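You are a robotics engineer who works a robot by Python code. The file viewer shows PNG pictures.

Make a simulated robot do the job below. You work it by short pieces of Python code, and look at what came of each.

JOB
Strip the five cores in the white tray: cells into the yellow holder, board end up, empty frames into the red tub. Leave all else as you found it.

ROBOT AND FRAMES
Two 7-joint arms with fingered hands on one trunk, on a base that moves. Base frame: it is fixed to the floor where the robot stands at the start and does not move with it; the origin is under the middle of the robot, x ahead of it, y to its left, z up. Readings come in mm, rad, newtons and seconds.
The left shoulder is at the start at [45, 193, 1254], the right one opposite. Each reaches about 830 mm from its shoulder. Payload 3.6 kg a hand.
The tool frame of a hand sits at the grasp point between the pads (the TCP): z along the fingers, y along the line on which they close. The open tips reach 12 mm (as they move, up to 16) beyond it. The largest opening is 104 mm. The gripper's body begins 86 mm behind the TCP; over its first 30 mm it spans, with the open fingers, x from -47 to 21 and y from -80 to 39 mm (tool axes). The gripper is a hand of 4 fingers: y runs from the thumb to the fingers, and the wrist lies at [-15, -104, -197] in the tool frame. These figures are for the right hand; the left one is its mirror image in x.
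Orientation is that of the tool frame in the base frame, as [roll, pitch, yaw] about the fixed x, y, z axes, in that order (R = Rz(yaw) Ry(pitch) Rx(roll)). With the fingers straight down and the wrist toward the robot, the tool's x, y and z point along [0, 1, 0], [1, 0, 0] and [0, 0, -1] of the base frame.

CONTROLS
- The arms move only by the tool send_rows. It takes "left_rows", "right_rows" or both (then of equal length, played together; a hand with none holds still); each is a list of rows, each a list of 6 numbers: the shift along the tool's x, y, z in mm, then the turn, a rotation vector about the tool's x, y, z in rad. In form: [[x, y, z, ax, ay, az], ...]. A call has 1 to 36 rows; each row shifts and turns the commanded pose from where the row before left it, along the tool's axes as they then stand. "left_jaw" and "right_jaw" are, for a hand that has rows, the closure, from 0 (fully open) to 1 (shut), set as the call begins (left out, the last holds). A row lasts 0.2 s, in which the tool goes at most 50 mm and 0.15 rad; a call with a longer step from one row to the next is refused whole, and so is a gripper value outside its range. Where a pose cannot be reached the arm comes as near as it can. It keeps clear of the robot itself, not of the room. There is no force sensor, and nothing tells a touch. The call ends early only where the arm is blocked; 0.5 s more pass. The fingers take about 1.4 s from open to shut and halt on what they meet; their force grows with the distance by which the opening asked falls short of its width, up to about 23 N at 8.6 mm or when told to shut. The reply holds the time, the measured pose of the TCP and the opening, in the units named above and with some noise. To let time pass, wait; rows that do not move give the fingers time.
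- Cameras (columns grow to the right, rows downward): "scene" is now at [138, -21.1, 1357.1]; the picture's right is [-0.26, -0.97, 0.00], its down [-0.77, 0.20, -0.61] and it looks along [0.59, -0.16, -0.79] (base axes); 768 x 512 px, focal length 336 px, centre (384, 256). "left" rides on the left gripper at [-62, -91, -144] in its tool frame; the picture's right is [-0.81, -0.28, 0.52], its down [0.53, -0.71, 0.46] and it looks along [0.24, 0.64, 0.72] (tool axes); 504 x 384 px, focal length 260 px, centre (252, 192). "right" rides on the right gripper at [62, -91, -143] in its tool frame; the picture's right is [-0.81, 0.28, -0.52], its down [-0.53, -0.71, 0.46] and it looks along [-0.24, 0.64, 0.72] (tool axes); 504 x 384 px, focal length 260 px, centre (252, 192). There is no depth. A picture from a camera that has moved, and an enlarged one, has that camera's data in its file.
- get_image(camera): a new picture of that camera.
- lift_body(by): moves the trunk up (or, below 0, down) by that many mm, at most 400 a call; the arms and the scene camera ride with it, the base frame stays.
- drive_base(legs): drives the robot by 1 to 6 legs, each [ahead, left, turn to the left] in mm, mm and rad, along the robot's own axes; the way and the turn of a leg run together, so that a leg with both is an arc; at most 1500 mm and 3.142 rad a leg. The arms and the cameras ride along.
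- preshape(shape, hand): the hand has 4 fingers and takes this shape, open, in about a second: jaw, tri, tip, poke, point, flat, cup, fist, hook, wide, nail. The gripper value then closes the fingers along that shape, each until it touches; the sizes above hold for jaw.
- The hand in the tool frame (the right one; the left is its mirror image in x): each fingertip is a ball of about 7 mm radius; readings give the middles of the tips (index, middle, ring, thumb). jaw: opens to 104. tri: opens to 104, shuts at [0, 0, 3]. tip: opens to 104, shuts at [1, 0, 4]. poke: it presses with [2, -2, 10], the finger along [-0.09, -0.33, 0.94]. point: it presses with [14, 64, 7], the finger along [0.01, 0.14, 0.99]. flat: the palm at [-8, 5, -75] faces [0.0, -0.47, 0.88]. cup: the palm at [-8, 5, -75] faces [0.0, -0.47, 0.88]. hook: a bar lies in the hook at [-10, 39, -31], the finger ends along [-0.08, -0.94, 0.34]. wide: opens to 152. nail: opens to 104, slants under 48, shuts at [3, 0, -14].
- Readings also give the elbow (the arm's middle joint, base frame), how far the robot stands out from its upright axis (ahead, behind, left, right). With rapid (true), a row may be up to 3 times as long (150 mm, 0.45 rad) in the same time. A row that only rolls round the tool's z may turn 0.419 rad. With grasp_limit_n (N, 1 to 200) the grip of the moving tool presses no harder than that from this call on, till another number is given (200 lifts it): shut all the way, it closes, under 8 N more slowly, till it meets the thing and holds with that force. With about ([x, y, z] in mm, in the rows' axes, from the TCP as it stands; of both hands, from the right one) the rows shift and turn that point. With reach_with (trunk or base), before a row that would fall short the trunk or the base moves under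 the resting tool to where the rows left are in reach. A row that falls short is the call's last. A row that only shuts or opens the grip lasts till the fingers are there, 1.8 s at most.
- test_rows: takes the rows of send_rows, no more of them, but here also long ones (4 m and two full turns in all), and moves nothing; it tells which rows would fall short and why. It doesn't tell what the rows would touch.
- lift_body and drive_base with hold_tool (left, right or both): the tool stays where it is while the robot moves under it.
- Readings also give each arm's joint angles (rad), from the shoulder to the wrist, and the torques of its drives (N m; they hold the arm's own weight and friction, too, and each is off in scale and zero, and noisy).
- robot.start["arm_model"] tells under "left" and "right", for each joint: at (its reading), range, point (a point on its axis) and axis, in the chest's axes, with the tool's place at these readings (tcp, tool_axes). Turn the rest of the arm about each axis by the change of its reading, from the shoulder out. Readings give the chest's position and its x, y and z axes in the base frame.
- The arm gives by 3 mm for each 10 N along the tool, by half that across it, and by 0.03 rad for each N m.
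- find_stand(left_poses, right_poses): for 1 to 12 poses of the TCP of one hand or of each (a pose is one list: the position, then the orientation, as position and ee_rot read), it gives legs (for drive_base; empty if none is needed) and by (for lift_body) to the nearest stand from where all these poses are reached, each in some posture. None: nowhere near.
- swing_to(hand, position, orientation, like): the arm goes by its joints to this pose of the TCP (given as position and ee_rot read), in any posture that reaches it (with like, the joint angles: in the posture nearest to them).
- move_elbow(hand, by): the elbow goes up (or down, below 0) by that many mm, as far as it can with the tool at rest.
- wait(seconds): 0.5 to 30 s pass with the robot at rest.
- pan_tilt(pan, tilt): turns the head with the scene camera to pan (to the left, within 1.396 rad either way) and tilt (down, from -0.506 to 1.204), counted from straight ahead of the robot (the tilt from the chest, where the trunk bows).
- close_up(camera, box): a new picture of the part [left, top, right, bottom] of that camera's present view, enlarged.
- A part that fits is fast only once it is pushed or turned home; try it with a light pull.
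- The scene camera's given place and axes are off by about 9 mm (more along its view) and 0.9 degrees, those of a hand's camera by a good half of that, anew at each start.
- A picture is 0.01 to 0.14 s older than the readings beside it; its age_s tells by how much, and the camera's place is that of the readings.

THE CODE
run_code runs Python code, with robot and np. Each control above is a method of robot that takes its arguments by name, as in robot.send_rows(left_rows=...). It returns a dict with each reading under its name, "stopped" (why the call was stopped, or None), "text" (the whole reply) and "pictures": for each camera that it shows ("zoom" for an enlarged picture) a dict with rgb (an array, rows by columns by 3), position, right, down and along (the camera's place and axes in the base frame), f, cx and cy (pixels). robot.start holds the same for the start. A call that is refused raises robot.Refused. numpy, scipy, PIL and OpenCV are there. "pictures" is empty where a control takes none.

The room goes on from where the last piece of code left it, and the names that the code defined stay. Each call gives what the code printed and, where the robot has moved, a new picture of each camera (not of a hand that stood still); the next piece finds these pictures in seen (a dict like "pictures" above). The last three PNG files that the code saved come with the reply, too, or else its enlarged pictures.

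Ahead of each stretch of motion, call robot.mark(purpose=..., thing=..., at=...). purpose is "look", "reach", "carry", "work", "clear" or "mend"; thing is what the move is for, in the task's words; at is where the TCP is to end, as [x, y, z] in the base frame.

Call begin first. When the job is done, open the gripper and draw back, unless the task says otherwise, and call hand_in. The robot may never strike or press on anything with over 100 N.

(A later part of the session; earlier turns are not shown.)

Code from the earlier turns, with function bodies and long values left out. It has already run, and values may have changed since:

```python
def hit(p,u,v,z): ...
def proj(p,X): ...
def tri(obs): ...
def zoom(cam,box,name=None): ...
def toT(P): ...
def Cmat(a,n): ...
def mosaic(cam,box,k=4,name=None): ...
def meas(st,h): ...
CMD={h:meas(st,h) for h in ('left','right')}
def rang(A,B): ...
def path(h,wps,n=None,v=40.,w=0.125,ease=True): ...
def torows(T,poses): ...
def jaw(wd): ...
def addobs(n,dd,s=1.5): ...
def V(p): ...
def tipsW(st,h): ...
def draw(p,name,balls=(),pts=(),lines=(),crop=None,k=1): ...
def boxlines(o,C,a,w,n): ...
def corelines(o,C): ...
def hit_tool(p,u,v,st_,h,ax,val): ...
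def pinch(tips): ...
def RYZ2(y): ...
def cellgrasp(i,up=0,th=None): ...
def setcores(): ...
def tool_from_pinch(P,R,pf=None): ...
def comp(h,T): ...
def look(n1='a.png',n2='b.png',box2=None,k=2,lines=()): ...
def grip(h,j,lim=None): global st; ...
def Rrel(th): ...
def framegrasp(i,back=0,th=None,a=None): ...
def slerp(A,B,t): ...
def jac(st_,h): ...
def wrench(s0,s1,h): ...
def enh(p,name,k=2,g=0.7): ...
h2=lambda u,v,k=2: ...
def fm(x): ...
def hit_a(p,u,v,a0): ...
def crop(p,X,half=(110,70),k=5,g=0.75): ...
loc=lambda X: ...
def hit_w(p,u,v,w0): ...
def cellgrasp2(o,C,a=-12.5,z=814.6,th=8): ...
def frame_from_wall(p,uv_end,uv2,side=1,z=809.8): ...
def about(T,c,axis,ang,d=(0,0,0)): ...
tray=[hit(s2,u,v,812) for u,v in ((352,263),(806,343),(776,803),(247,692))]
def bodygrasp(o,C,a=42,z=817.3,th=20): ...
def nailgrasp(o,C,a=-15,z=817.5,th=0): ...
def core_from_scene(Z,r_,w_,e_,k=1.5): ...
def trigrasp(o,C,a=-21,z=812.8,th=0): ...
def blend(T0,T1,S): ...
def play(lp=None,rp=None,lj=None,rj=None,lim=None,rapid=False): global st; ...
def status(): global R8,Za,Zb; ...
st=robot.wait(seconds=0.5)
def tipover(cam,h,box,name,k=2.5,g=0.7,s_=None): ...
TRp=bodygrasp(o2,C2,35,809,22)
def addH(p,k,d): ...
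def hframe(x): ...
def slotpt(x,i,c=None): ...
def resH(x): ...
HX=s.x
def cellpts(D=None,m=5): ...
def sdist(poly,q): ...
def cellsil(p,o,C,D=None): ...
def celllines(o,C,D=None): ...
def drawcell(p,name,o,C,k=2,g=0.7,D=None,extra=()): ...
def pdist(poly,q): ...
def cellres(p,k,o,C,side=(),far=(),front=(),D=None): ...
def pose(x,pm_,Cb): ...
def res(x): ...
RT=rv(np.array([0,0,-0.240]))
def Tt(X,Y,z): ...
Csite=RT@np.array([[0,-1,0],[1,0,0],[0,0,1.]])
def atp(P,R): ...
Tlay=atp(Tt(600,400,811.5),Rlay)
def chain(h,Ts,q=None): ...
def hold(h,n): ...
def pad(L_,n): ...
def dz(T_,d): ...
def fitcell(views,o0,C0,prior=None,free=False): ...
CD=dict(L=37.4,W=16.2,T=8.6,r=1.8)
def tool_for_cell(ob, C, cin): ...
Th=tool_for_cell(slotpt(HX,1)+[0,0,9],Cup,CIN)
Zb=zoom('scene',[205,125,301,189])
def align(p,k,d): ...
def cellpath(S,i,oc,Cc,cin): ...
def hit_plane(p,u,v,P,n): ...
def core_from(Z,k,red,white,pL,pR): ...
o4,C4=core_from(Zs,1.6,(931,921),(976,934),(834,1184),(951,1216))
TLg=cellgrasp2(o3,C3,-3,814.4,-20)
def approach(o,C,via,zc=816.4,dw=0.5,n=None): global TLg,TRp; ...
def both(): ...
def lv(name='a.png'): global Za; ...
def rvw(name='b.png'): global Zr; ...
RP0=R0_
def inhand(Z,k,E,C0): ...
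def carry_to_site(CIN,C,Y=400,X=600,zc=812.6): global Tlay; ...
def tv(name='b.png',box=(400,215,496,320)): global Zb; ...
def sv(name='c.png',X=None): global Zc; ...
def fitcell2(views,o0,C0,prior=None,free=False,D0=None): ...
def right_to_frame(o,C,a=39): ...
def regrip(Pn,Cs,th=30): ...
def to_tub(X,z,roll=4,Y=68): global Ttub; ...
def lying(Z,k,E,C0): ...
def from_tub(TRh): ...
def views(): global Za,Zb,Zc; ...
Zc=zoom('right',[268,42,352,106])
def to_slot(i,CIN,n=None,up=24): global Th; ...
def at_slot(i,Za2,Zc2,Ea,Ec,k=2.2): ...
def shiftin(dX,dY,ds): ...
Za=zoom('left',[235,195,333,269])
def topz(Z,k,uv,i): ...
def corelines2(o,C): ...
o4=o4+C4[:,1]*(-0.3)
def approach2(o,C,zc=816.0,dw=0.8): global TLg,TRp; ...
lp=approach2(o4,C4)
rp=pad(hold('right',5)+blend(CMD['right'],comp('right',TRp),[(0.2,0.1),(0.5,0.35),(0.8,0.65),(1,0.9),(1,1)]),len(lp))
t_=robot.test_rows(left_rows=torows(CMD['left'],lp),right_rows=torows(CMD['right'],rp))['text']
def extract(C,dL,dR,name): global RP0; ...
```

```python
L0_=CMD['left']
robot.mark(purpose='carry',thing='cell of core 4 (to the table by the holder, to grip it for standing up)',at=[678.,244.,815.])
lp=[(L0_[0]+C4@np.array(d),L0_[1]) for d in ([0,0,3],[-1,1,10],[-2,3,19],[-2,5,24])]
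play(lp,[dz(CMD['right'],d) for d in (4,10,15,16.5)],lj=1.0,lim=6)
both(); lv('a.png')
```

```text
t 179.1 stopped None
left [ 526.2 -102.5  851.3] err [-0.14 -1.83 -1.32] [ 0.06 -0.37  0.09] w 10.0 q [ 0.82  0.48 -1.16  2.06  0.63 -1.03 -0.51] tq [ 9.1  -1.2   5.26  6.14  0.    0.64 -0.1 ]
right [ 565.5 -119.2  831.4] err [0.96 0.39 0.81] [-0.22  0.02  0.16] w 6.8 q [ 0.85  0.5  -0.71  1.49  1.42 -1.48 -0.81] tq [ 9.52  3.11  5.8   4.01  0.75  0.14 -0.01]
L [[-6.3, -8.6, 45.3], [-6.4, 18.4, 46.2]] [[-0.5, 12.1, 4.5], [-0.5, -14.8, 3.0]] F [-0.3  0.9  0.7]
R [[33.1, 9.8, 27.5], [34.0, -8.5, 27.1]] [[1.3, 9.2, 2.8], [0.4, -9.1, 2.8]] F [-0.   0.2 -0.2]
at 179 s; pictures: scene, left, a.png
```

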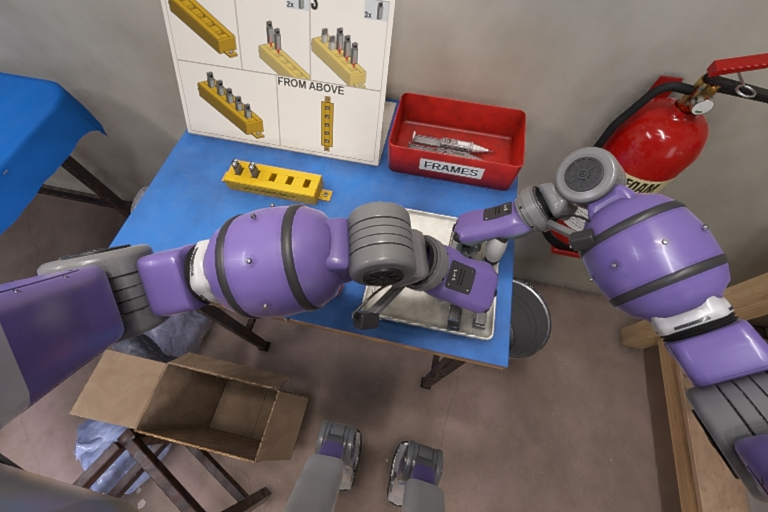

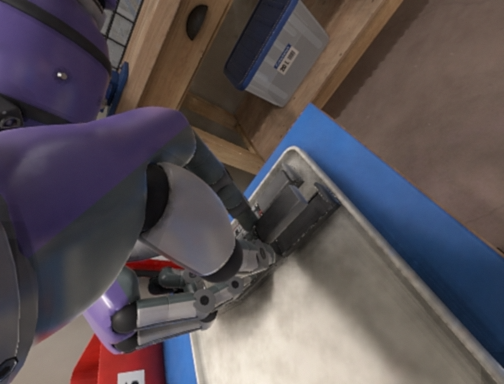

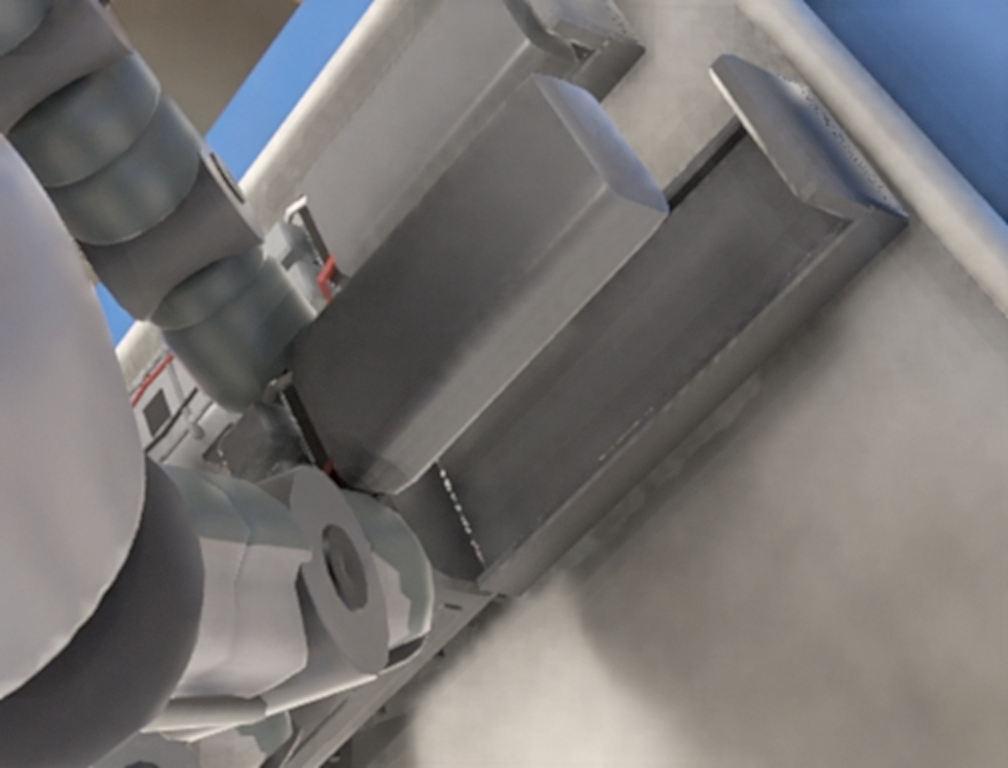

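```python
Ea=dict(side=[(318,318),(425,195),(525,83),(655,228),(530,357),(410,482)],far=[(535,75),(565,82),(597,100),(632,150),(664,195),(667,210),(572,130),(608,185),(640,205)],front=[(287,360),(305,410),(335,470),(365,488)])
oc,Cc,CIN=inhand(Za,2,Ea,C4)
def carry_to_site2(CIN,C,Y=400,X=600,zc=811.2):
    global Tlay
    Rlay=Csite@CIN[1].T; Tlay=atp(Tt(X,Y,zc),Rlay); L0_=CMD['left']
    w1=(L0_[0]+C@np.array([-4,50,28]),slerp(L0_[1],Rlay,0.16))
    w2=(Tt(565,290,878),slerp(L0_[1],Rlay,0.7))
    lp,_=path('left',[w1,w2,dz(Tlay,22)],v=44,w=0.138)
    return lp[:-1]+[dz(Tlay,18),dz(Tlay,7),dz(Tlay,1.5),Tlay]
lp=carry_to_site2(CIN,C4)
rp=pad(hold('right',2)+right_to_frame(o4+C4[:,1]*2.0,C4),len(lp))
print(len(lp),np.abs(np.array(torows(CMD['left'],lp))).max(0).round(2))
play(lp,rp,rj=jaw(27))
both(); print(tipsW(st,'left')[[0,3]].round(1))
lv(); tv('b.png',(420,235,516,340)); sv()
```

```text
shift [ 0.2  0.9 -0.5] rot [-0.4 -1.7  3.7] [] rms 0.66
pinch in cell [-2.6 -0.8  4.6]
17 [26.37 28.79 22.67  0.04  0.    0.12]
t 182.9 stopped None
left [677.5 243.6 813.8] err [-0.02 -1.36 -0.43] [ 0.01 -0.11  0.04] w 10.0 q [ 0.24  0.9  -0.47  2.08  0.05 -1.14  0.68] tq [ 5.65  9.35  5.23  3.92 -0.27  0.21 -0.17]
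right [ 570.5 -118.9  819.2] err [1.46 0.77 1.37] [-0.32 -0.01  0.42] w 27.0 q [ 0.78  0.56 -0.73  1.64  1.3  -1.33 -0.84] tq [ 8.66  3.01  5.86  4.    0.62  0.34 -0.01]
L [[35.6, 381.2, 7.8], [9.9, 381.2, 8.5]] [[-0.5, 12.1, 4.5], [0.1, -13.6, 3.5]] F [-2.2 -4.6  3.6]
R [[39.1, 23.0, 13.0], [39.5, -19.6, 14.9]] [[0.0, 20.5, 4.4], [0.1, -22.1, 2.6]] F [-0.7 -0.5  1.1]
[[689.4 240.7 809.6]
 [665.  249.  810.3]]
at 183 s; pictures: scene, right, left, a.png, b.png, c.png
```

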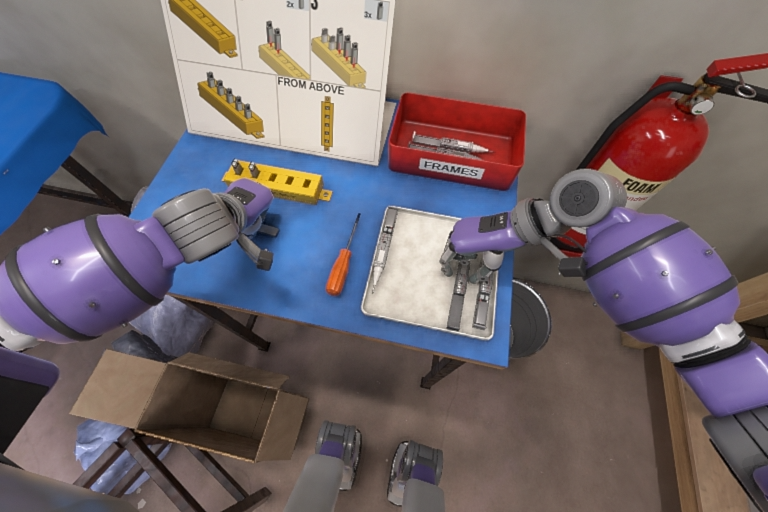

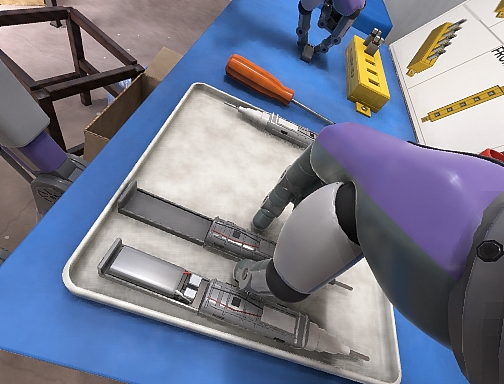

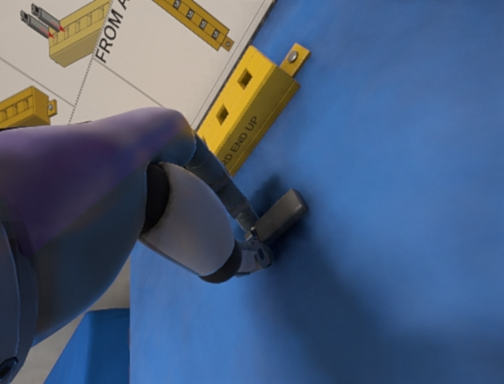

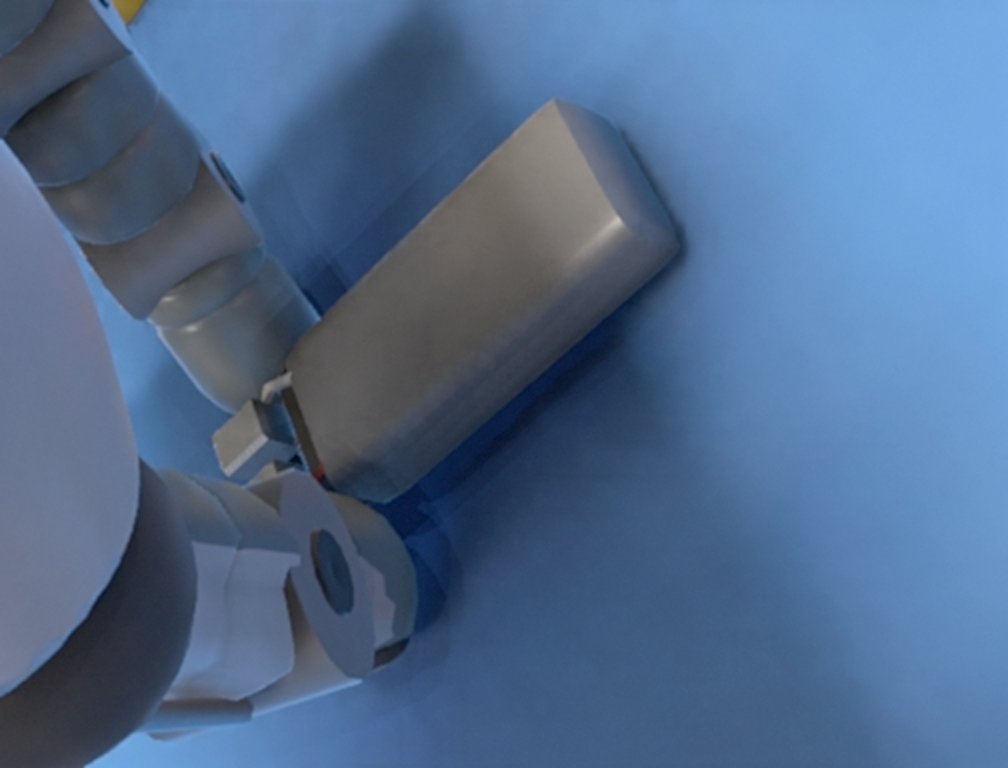

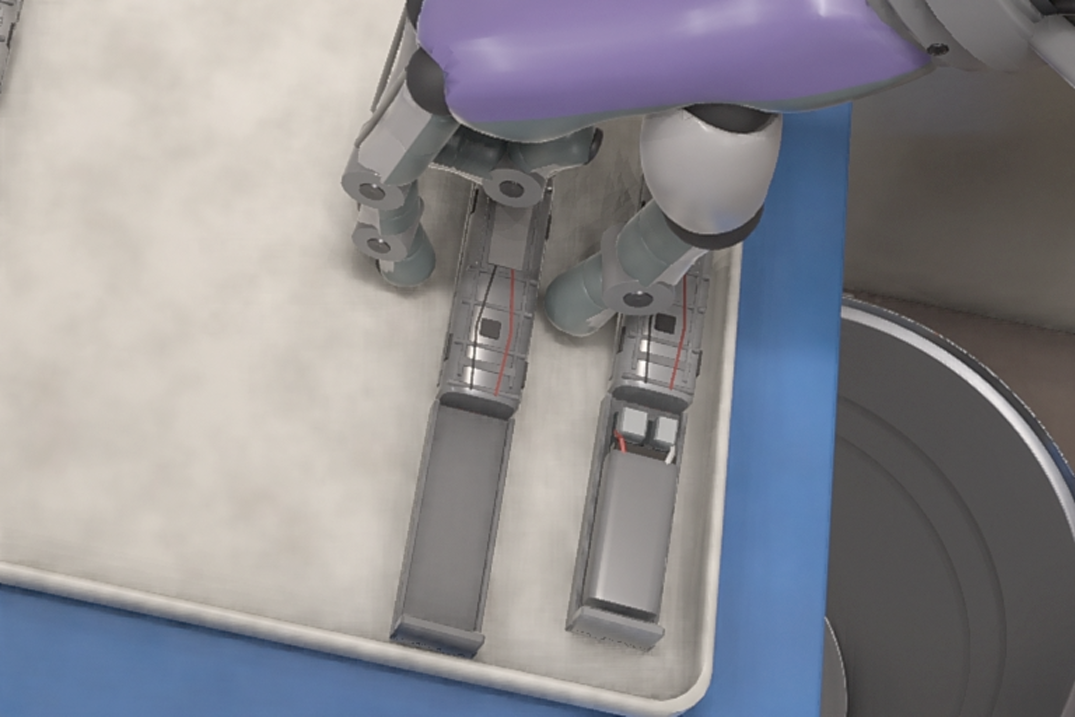

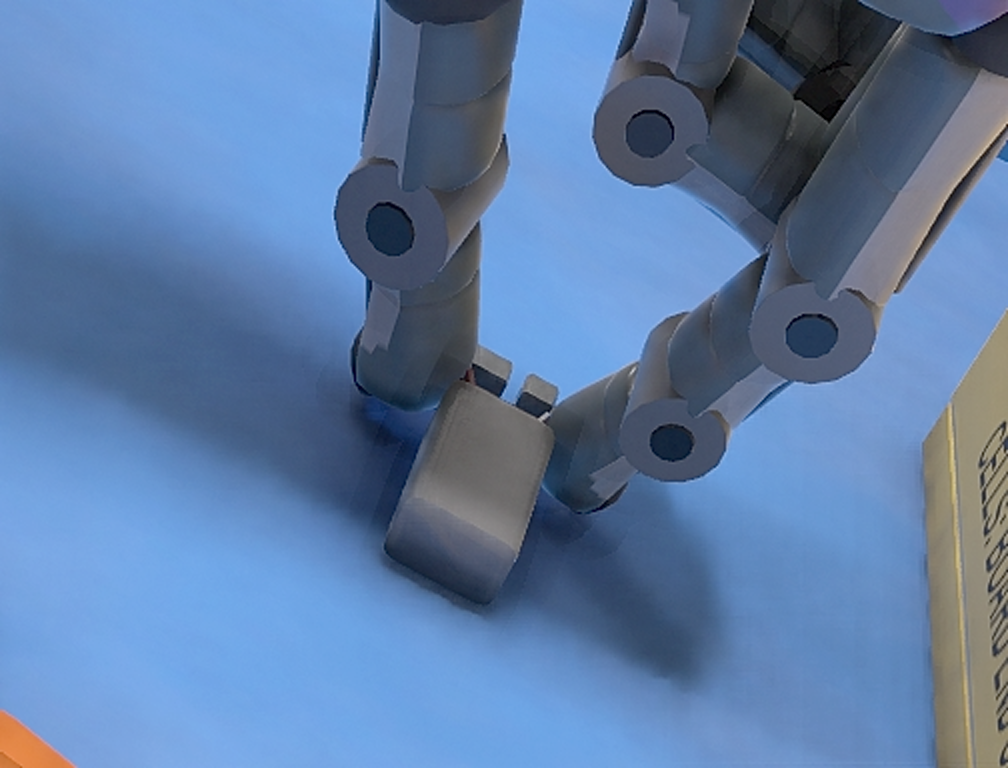

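```python
Ea=dict(side=[(320,323),(435,213),(545,106),(665,268),(535,380),(405,492)],far=[(555,99),(588,108),(620,130),(652,185),(677,232),(679,250),(588,165),(622,222),(650,240)],front=[(287,368),(302,420),(322,468),(355,495)])
oc,Cc,CIN=inhand(Za,2,Ea,Csite)
pm=tipsW(st,'left')[[0,3]].mean(0)
Cs=Cmat(np.r_[Cc[:2,0],0],[0,0,1]); Pn=pm+Cs@np.array([-7.0,0,0]); Pn[2]=809.9
lp=regrip(Pn,Cs,27); print(len(lp),robot.test_rows(left_rows=torows(CMD['left'],lp))['text'][:40])
robot.mark(purpose='reach',thing='cell of core 4 (grip for standing it up); empty frame (right)',at=[float(x) for x in lp[-1][0]])
play(lp,hold('right',len(lp)),lj=jaw(23),rj=1.0,lim=12)
both(); print(tipsW(st,'left')[[0,3]].round(1),Pn)
lv(); sv('b.png')
```

```text
shift [ 1.  -0.6  1.4] rot [-0.3 -1.1 -4.4] [] rms 0.62
pinch in cell [-3.5  0.3  2.6]
8 every row is in reach
left fingertips at
t 186.7 stopped None
left [677.2 241.8 812. ] err [ 1.73  0.86 -0.75] [-0.01 -0.24  0.28] w 24.8 q [ 0.28  1.23 -0.57  1.73  1.56 -0.33  0.07] tq [ 6.29 14.19  5.69  2.15  0.15  0.37 -0.26]
right [ 570.5 -119.6  818.5] err [1.46 0.07 0.67] [-0.32 -0.01  0.42] w 13.7 q [ 0.78  0.55 -0.73  1.63  1.3  -1.33 -0.85] tq [8.96 3.65 5.99 4.08 0.66 0.33 0.01]
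L [[41.4, 376.4, 6.5], [4.2, 376.2, 7.5]] [[-0.3, 17.6, 4.4], [-0.4, -19.6, 3.1]] F [ 13.2 -25.2 -23.5]
R [[37.8, 15.0, 12.9], [38.7, -14.8, 14.6]] [[1.6, 13.2, 4.2], [1.2, -16.6, 2.4]] F [-0.6  0.1  0.2]
[[693.3 234.2 808.3]
 [658.  246.2 809.3]] [675.  238.2 809.9]
at 187 s; pictures: scene, right, left, a.png, b.png
```

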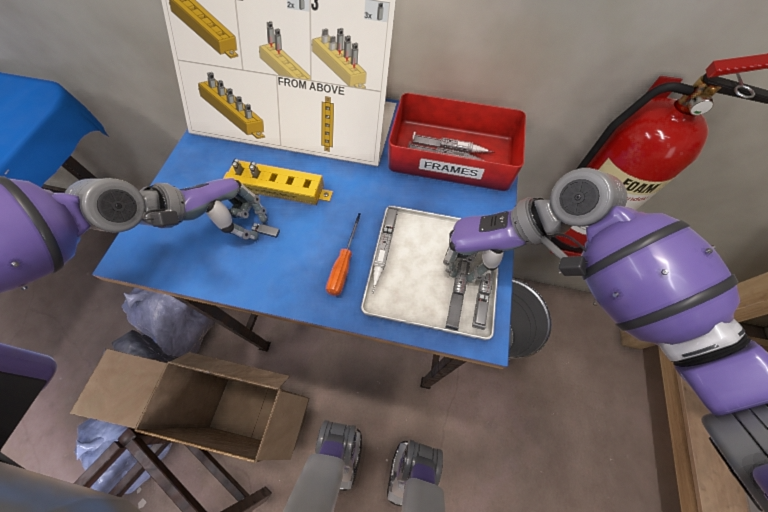

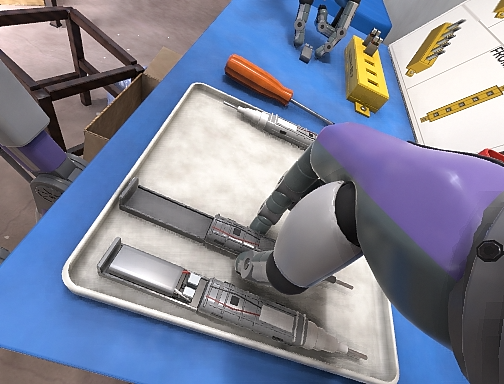

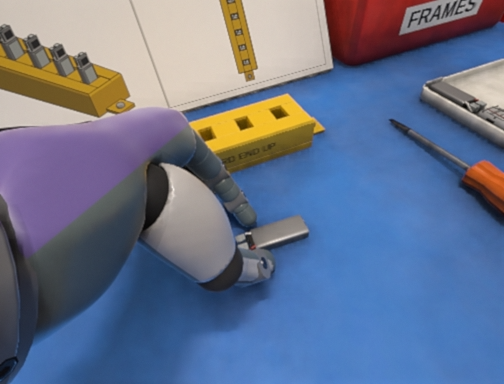

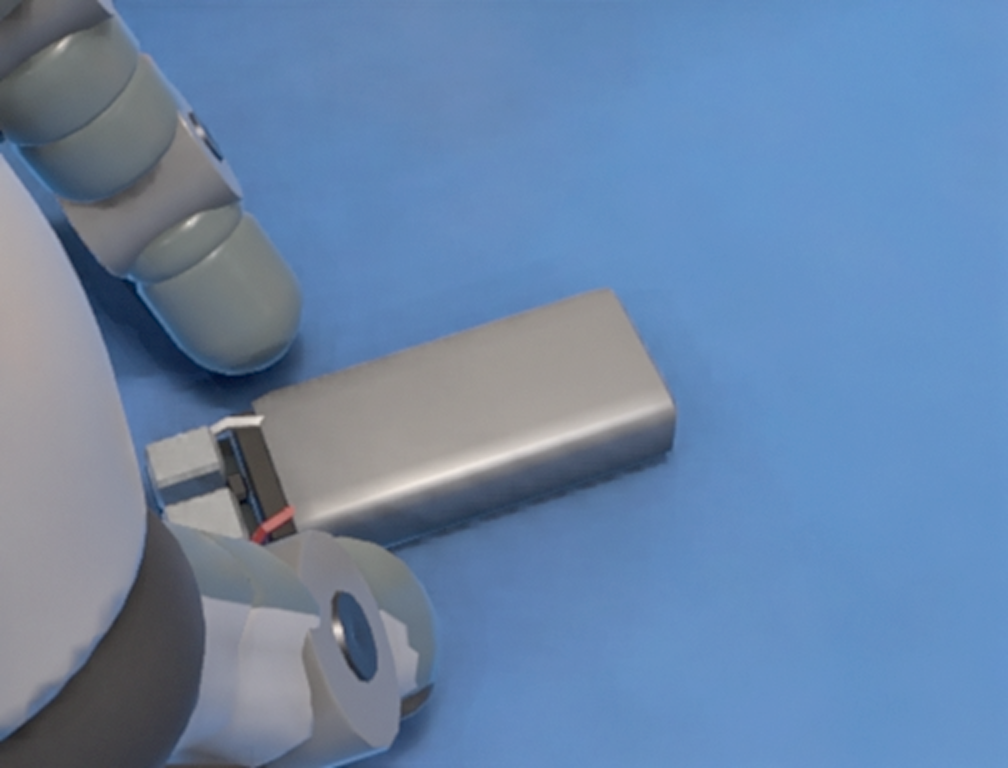

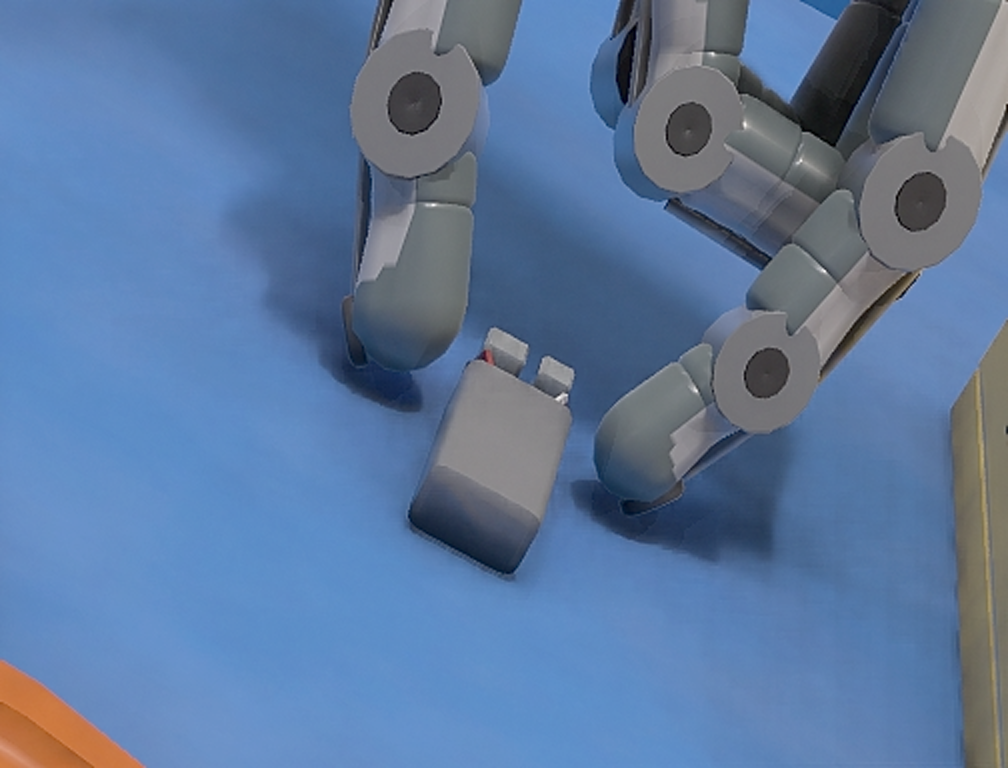

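```python
Ea=dict(side=[(270,393),(440,338),(595,290),(660,458),(530,502),(400,545)],far=[(612,291),(642,345),(673,400),(675,425),(668,450)],front=[(255,405),(275,460),(295,515)])
oc,Cc,CIN=lying(Za,2,Ea,Cs); Cl=Cc
e=Cc.T@(tipsW(st,'left')[[0,3]].mean(0)-oc)
L1_=(CMD['left'][0]+Cc@np.array([-10.5-e[0],0.8-e[1],0]),CMD['left'][1])
play([L1_],None)
play([L1_]*3,None,lj=1.0,lim=5)
print(((tipsW(st,'left')[[0,3]]-oc)@Cc).round(1)); lv('c.png')
```

```text
shift [ 6.  -0.7 -0. ] rot [-0.2 -0.1  1.2] [] rms 0.76
pinch in cell [-8.4  0.8  4.9]
t 187.4 stopped None
left [677.8 239.3 812.5] err [ 2.91  0.35 -0.25] [ 0.16 -0.3   0.11] w 22.9 q [ 0.28  1.23 -0.57  1.74  1.54 -0.33  0.09] tq [ 6.22 12.47  5.42  2.25  0.11  0.39 -0.23]
t 189.1 stopped None
left [677.3 239.8 812.9] err [2.41 0.85 0.15] [ 0.02 -0.36  0.1 ] w 8.8 q [ 0.28  1.23 -0.57  1.74  1.54 -0.33  0.09] tq [ 5.69 13.77  5.99  1.4  -0.01  0.47 -0.31]
[[-11.5 -11.    6.4]
 [-10.   14.7   5.7]]
at 189 s; pictures: scene, left, c.png
```

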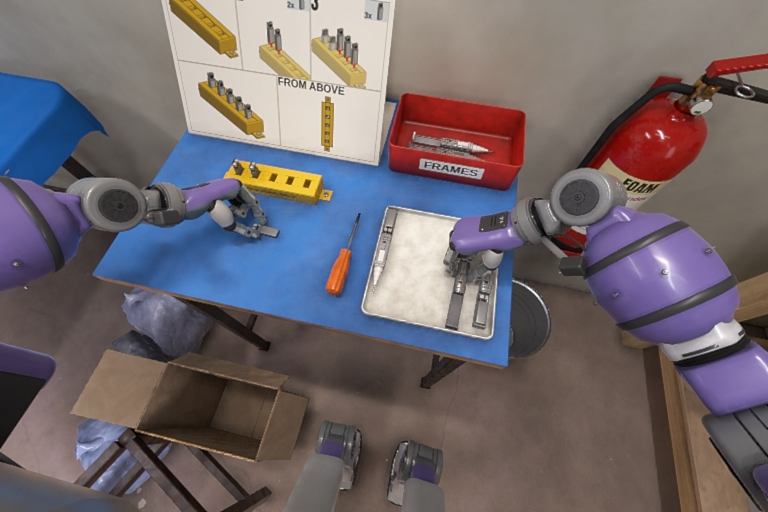

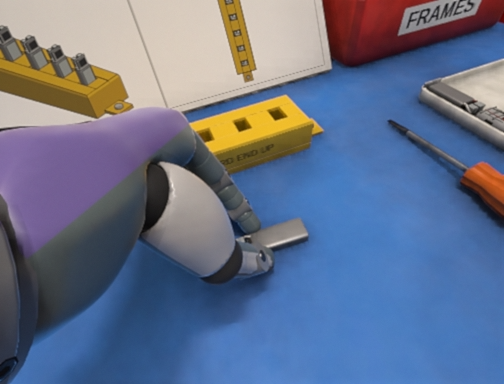

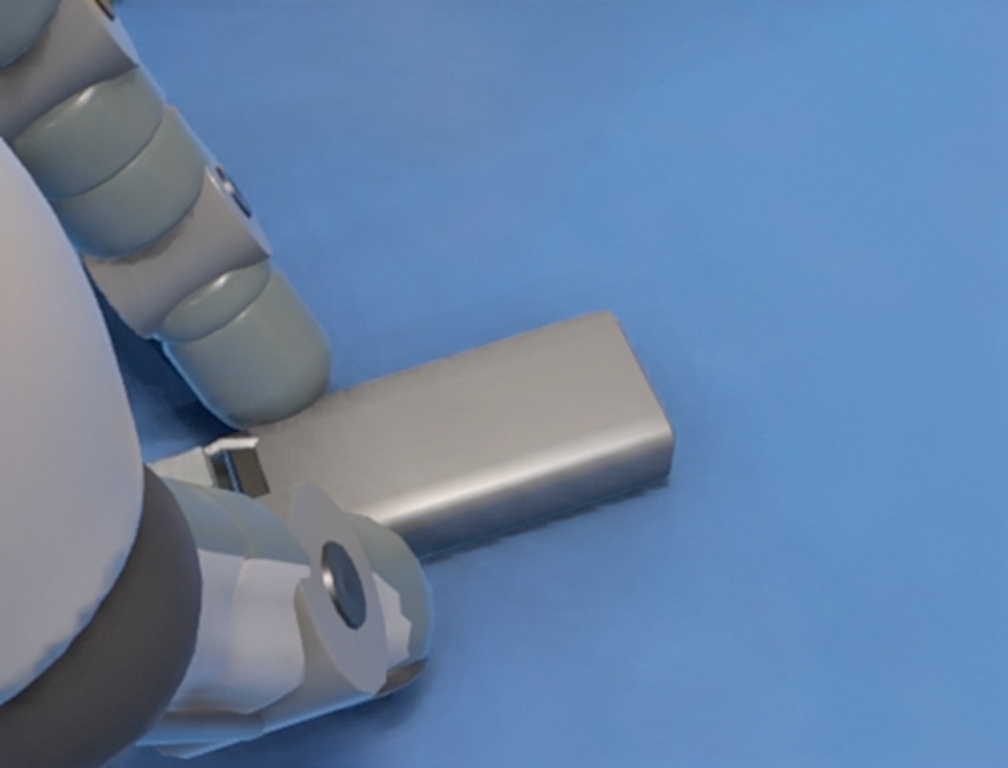

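```python
L0_=CMD['left']
robot.mark(purpose='carry',thing='cell of core 4 (to the yellow holder)',at=[772.,210.,875.])
play([dz(L0_,d) for d in (0,3,9,16)],None,lj=1.0,lim=3)
print(st['left_fingertips']); lv('a.png'); sv('b.png')
```

```text
t 191.0 stopped None
left [676.6 237.8 827.7] err [ 1.71 -1.15 -1.05] [-0.13 -0.26  0.14] w 8.6 q [ 0.27  1.27 -0.56  1.79  1.51 -0.33  0.16] tq [ 6.2  15.37  7.09  2.53  0.15  0.53 -0.13]
[[-1.6, 10.6, 4.8], [8.0, -2.6, -53.1], [25.1, -6.3, -61.0], [-0.4, -16.3, 3.3]]
at 191 s; pictures: scene, left, a.png, b.png
```

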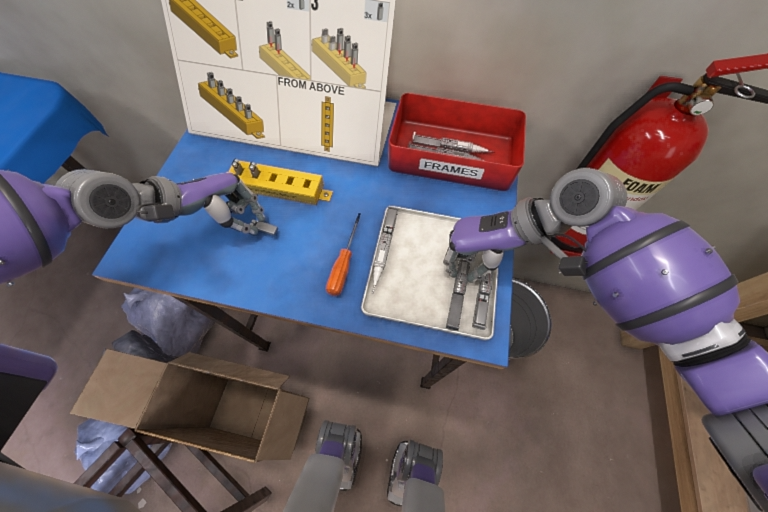

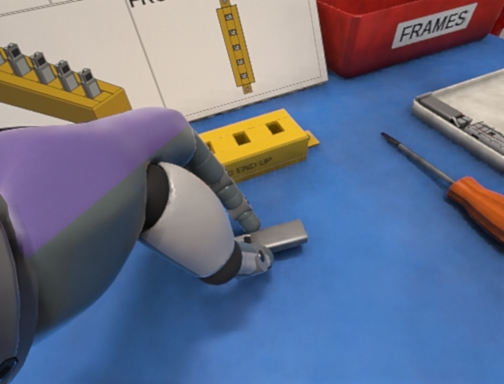

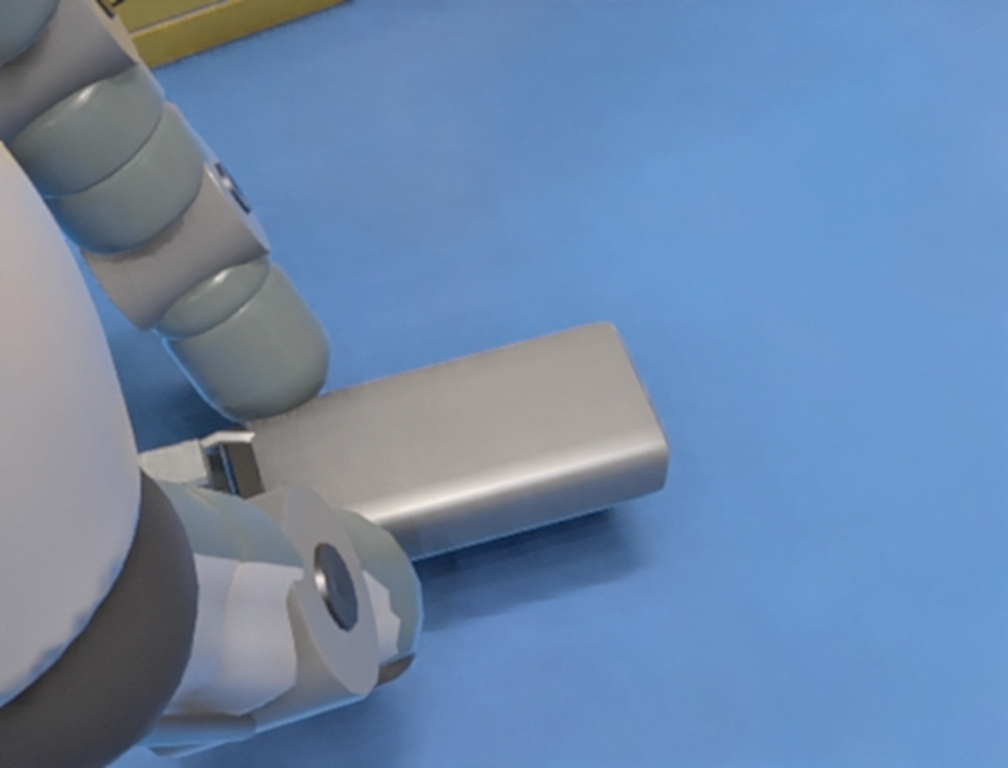

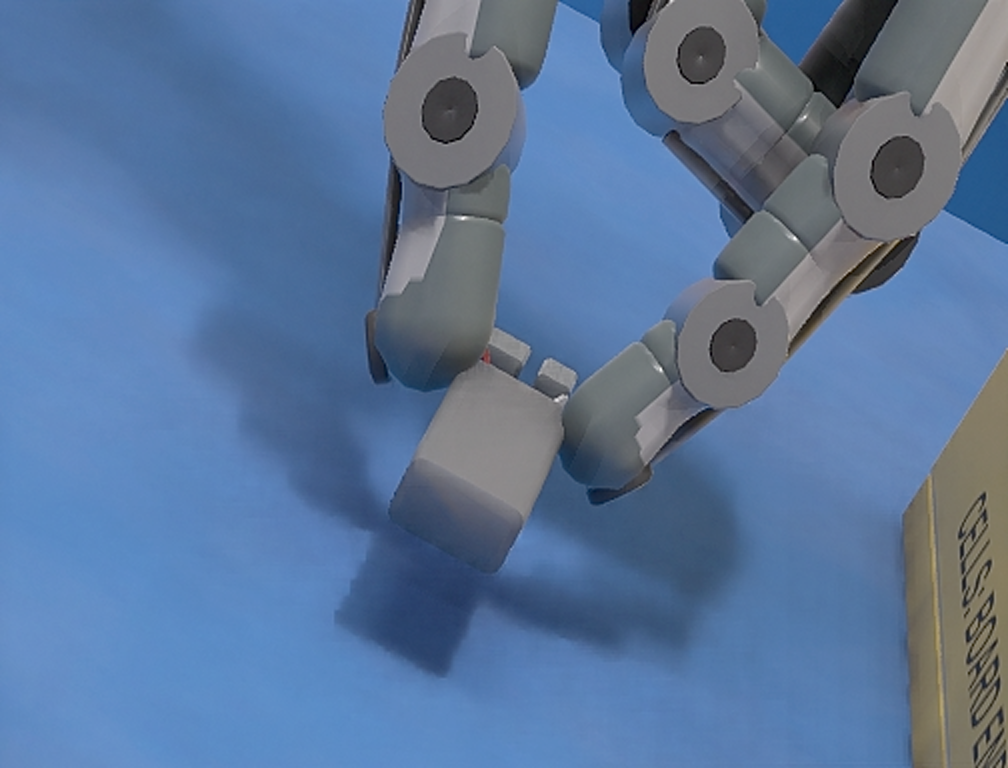

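```python
Ea=dict(side=[(330,392),(460,358),(595,323),(655,492),(540,524),(420,558)],far=[(612,324),(640,385),(666,440),(667,465),(663,486)],front=[(247,425),(256,462),(264,492)])
Ec=dict(side=[(450,388),(425,432),(395,490),(560,445),(535,500),(505,560)],far=[(390,512),(400,485),(416,459),(470,485),(523,515),(512,548),(495,572),(440,548)],front=[(480,362),(520,381),(558,405)])
def held(Ea,Ec,C0):
    pm=tipsW(st,'left')[[0,3]].mean(0); pl,Rl=meas(st,'left')
    oc,Cc,D=fitcell2([(Za,2,Ea,.2,.3),(Zc,2,Ec,.25,2.5)],pm+C0@np.array([11,0,-5.5]),C0,prior=lambda o,C:np.r_[(C[:,1]@(pm-o))/.5,(C[:,2]@(pm-o)-5.5)/.6])
    print(Cc.T@(pm-oc)); return (Rl.T@(oc-pl),Rl.T@Cc)
CIN=held(Ea,Ec,Cl)
rp=to_tub(866,845,4); lp=to_slot(3,CIN); n=max(len(lp),len(rp)); lp=to_slot(3,CIN,n); rp=pad(rp,n)
t_=robot.test_rows(left_rows=torows(CMD['left'],lp),right_rows=torows(CMD['right'],rp))['text']; print(n,t_[:300])
if t_.startswith('every row is in reach'):
    robot.mark(purpose='carry',thing='cell of core 4 (to the yellow holder) and its empty frame (to the red tub)',at=[float(x) for x in Th[0]])
    play(lp,rp)
    REF=st; print(st['left_fingertips']); SL=3
    Za=zoom('left',[245,185,343,259]); Za['cam']='left'; enh(Za,'a.png',2.2,0.6)
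    u=proj(V(Zb if False else dict(robot.get_image(camera='scene')['pictures']['scene'],cam='scene')),slotpt(HX,SL)+[0,0,20])
    Zb=zoom('scene',[u[0]-48,u[1]-32,u[0]+48,u[1]+32]); Zb['cam']='scene'; enh(Zb,'c.png',1.3,0.7)
    pl,Rl=meas(st,'left'); ok=pl+Rl@CIN[0]; Ck=Rl@CIN[1]; print('kin',(RT.T@(ok-Ck[:,0]*(7+CD['L'])-slotpt(HX,SL))).round(1))
```

```text
shift [ 0.7 -1.1  0.3] rot [-0.9 -0.1 -3.3] dims [np.float64(37.4), np.float64(16.2), np.float64(8.6)] offs [-0.  -0.1  0.3 -0.8] rms 0.58
[-11.74   0.33   5.27]
14 every row is in reach
right fingertips a
14 every row is in reach
left fingertips at the last pose, as now bent (base frame): [[785.0, 210.0, 871.0], [759.0, 166.0, 905.0], [756.0, 169.0, 923.0], [759.0, 215.0, 872.0]]
right fingertips at the last pose, as now bent (base frame): [[871.0, -141.0, 845.0], [847.0, -156.0, 904.0], [841.0, -174.0,
t 194.5 stopped None
left [772.7 208.9 873.7] err [-0.26 -1.13 -0.4 ] [ 0.16 -0.18 -0.1 ] w 0.0 q [ 0.87  0.55 -1.07  1.64 -0.47 -1.73  0.5 ] tq [13.05  3.19  5.54  4.05 -1.01  0.03 -0.11]
right [ 858.7 -140.9  848.5] err [ 1.72 -0.56  0.37] [-0.11  0.17  0.24] w 13.9 q [ 1.12  0.04 -0.6   0.93  0.26 -0.88  0.55] tq [13.64 -2.71  2.95  5.24  0.05  0.96  0.02]
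[[-2.1, 6.2, 4.6], [9.6, -4.1, -46.8], [25.5, -7.2, -55.8], [1.0, -9.2, 2.4]]
kin [ 0.1 -1.   6.6]
at 194 s; pictures: scene, right, left, a.png, c.png
```

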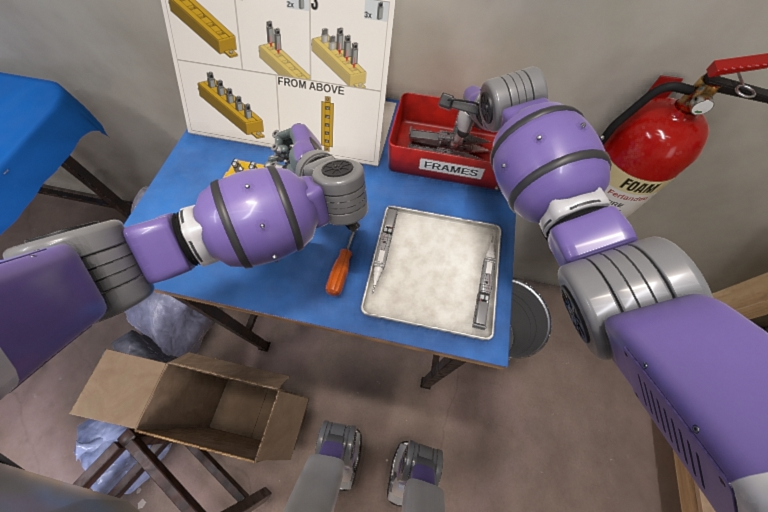

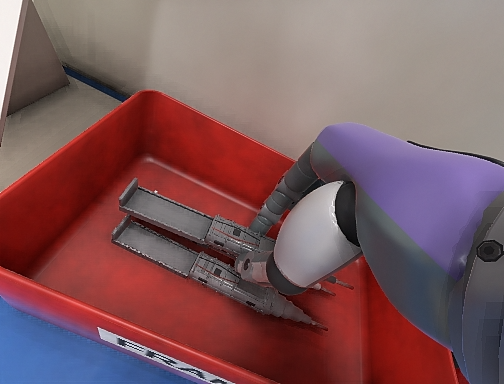

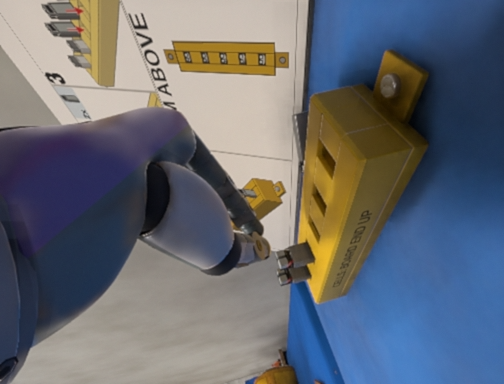

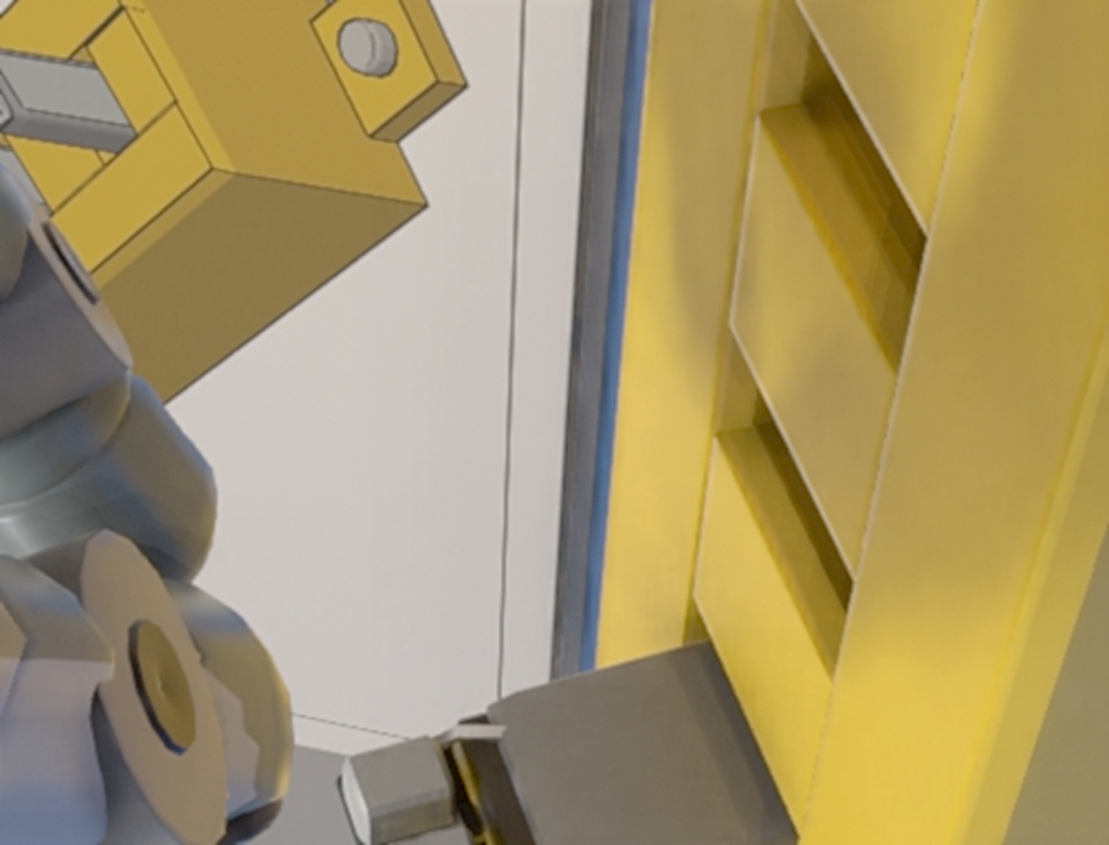

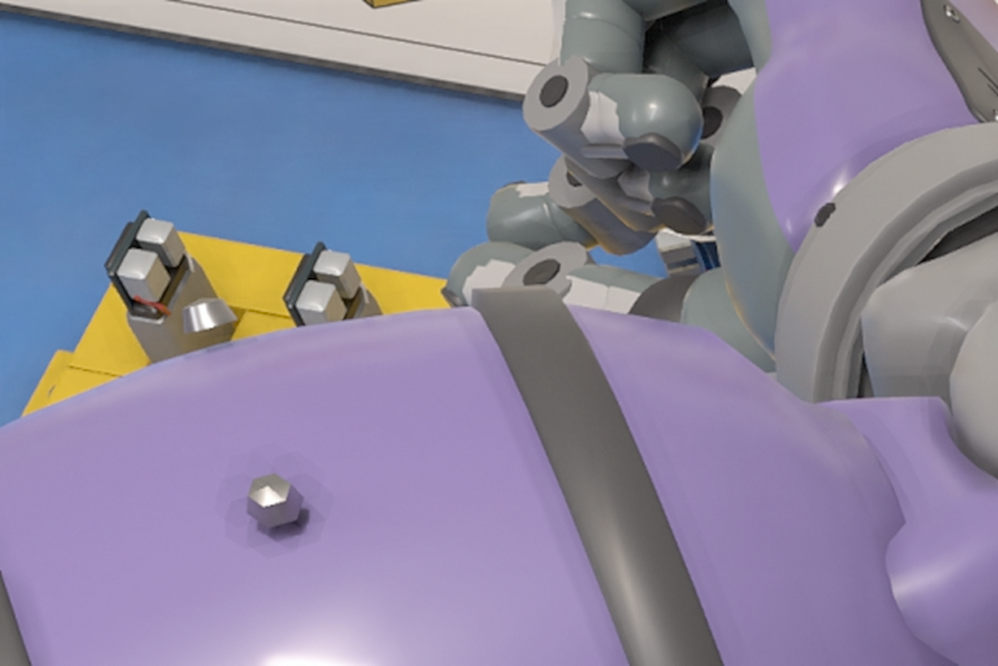

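```python
Za=zoom('left',[258,98,342,178]); Za['cam']='left'; enh(Za,'a.png',2.4,0.6)
Zb=zoom('scene',[262,128,358,192]); Zb['cam']='scene'; enh(Zb,'b.png',1.6,0.7)
```

```text
at 194 s; pictures: a.png, b.png
```

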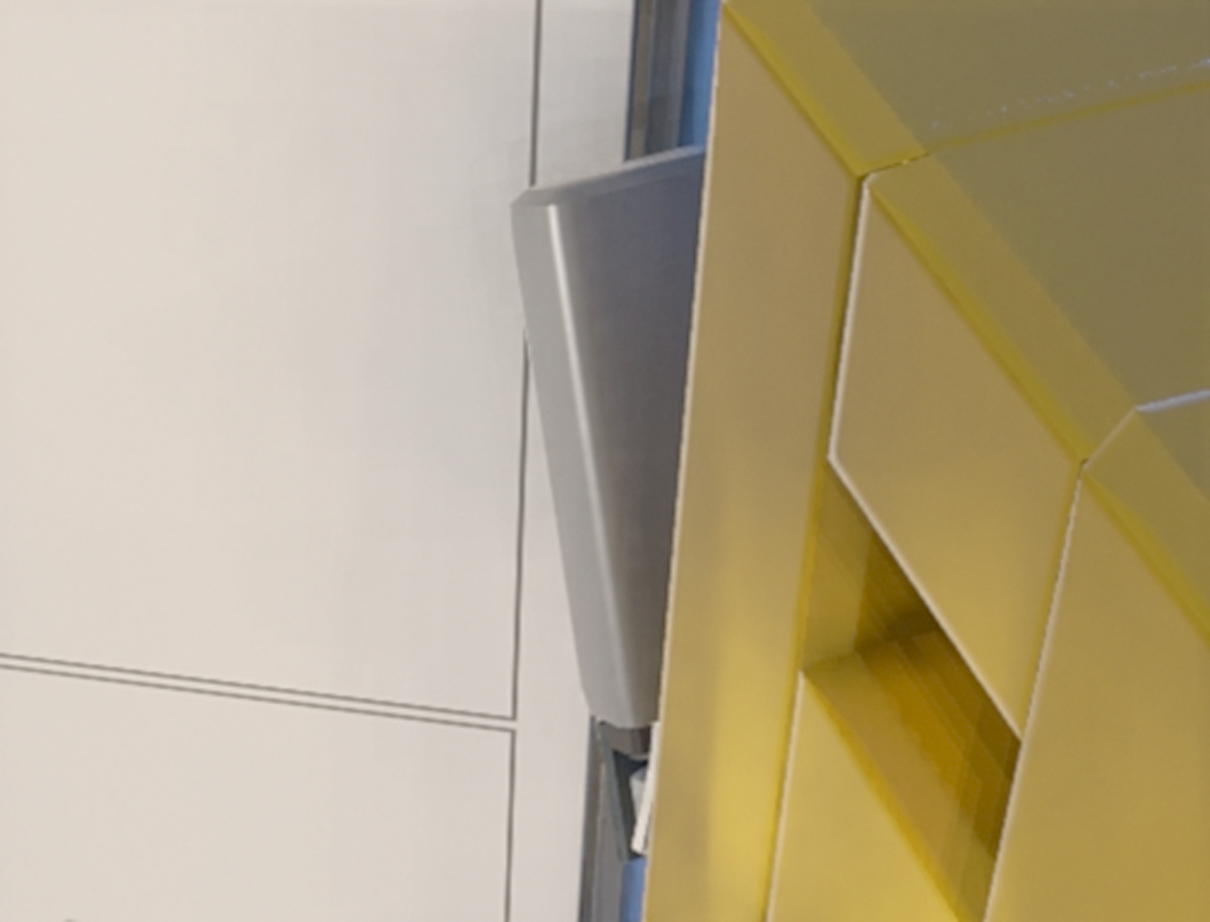

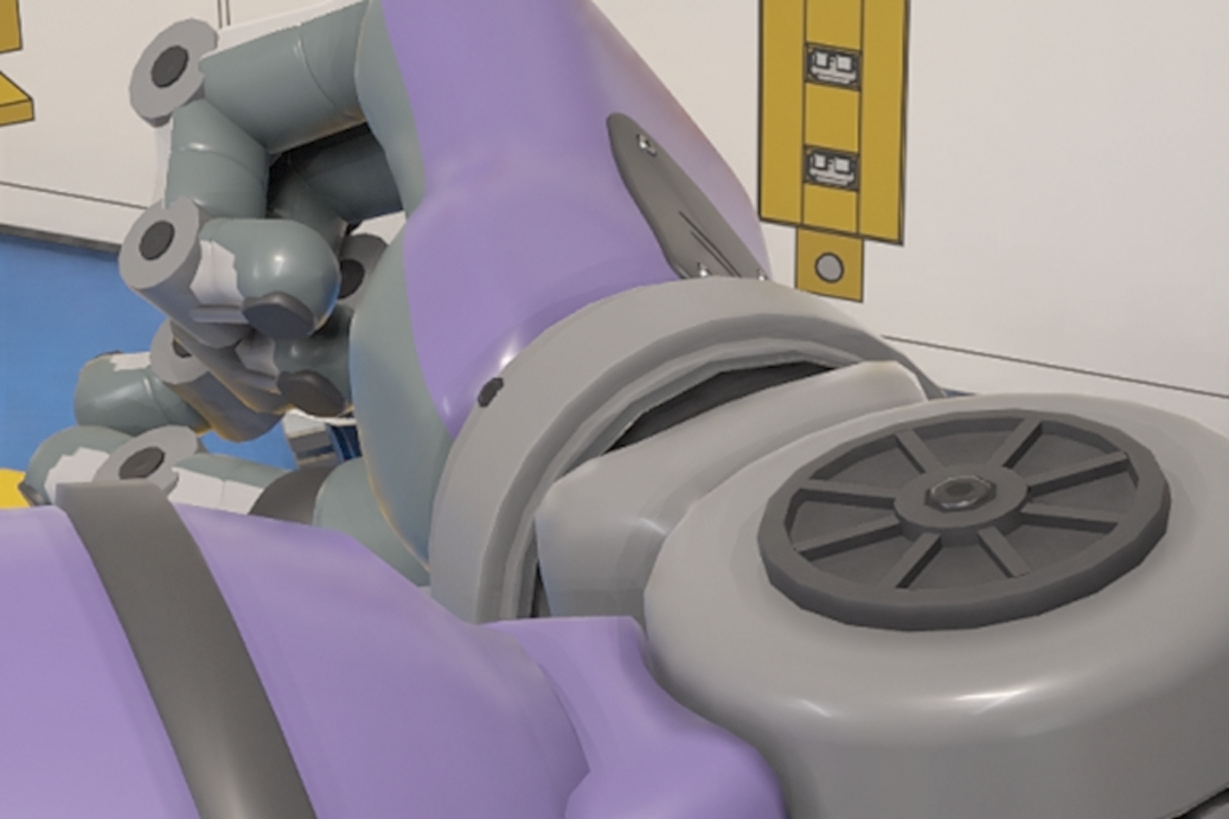

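```python
print(tri([(V(Za),*h2(640,850,2.4)),(V(Zb),*h2(310,420,1.6))]), toT(tri([(V(Za),*h2(640,850,2.4)),(V(Zb),*h2(310,420,1.6))])[0]))
for uv in [(513,205),(552,205),(585,700),(625,722),(622,858)]:
    print(uv,[toT(hit(V(Za),*h2(*uv,2.4),z)).round(0).tolist() for z in (808,816,825,832)])
print(toT(np.array(Za['position'])))
```

```text
(array([823.52, 203.  , 818.5 ]), [0.9, 0.9]) [751.27 393.68 818.5 ]
(513, 205) [[808.0, 379.0, 808.0], [786.0, 364.0, 816.0], [762.0, 346.0, 825.0], [743.0, 333.0, 832.0]]
(552, 205) [[799.0, 374.0, 808.0], [779.0, 359.0, 816.0], [756.0, 342.0, 825.0], [738.0, 329.0, 832.0]]
(585, 700) [[787.0, 415.0, 808.0], [768.0, 395.0, 816.0], [746.0, 373.0, 825.0], [729.0, 356.0, 832.0]]
(625, 722) [[778.0, 410.0, 808.0], [760.0, 391.0, 816.0], [739.0, 369.0, 825.0], [724.0, 353.0, 832.0]]
(622, 858) [[777.0, 424.0, 808.0], [759.0, 404.0, 816.0], [738.0, 381.0, 825.0], [723.0, 363.0, 832.0]]
[612.4  230.84 879.8 ]
at 194 s; pictures: none, as the robot has not moved
```

```python
Zs=mosaic('scene',[358,200,506,338],6); enh(Zs,'a.png',1.6,1.0)
print(tray if 'tray' in globals() else None)
```

```text
[array([716.23,   0.87, 812.  ]), array([ 668.41, -206.89,  812.  ]), array([ 459.43, -157.59,  812.  ]), array([508.33,  49.28, 812.  ])]
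at 194 s; pictures: a.png
```

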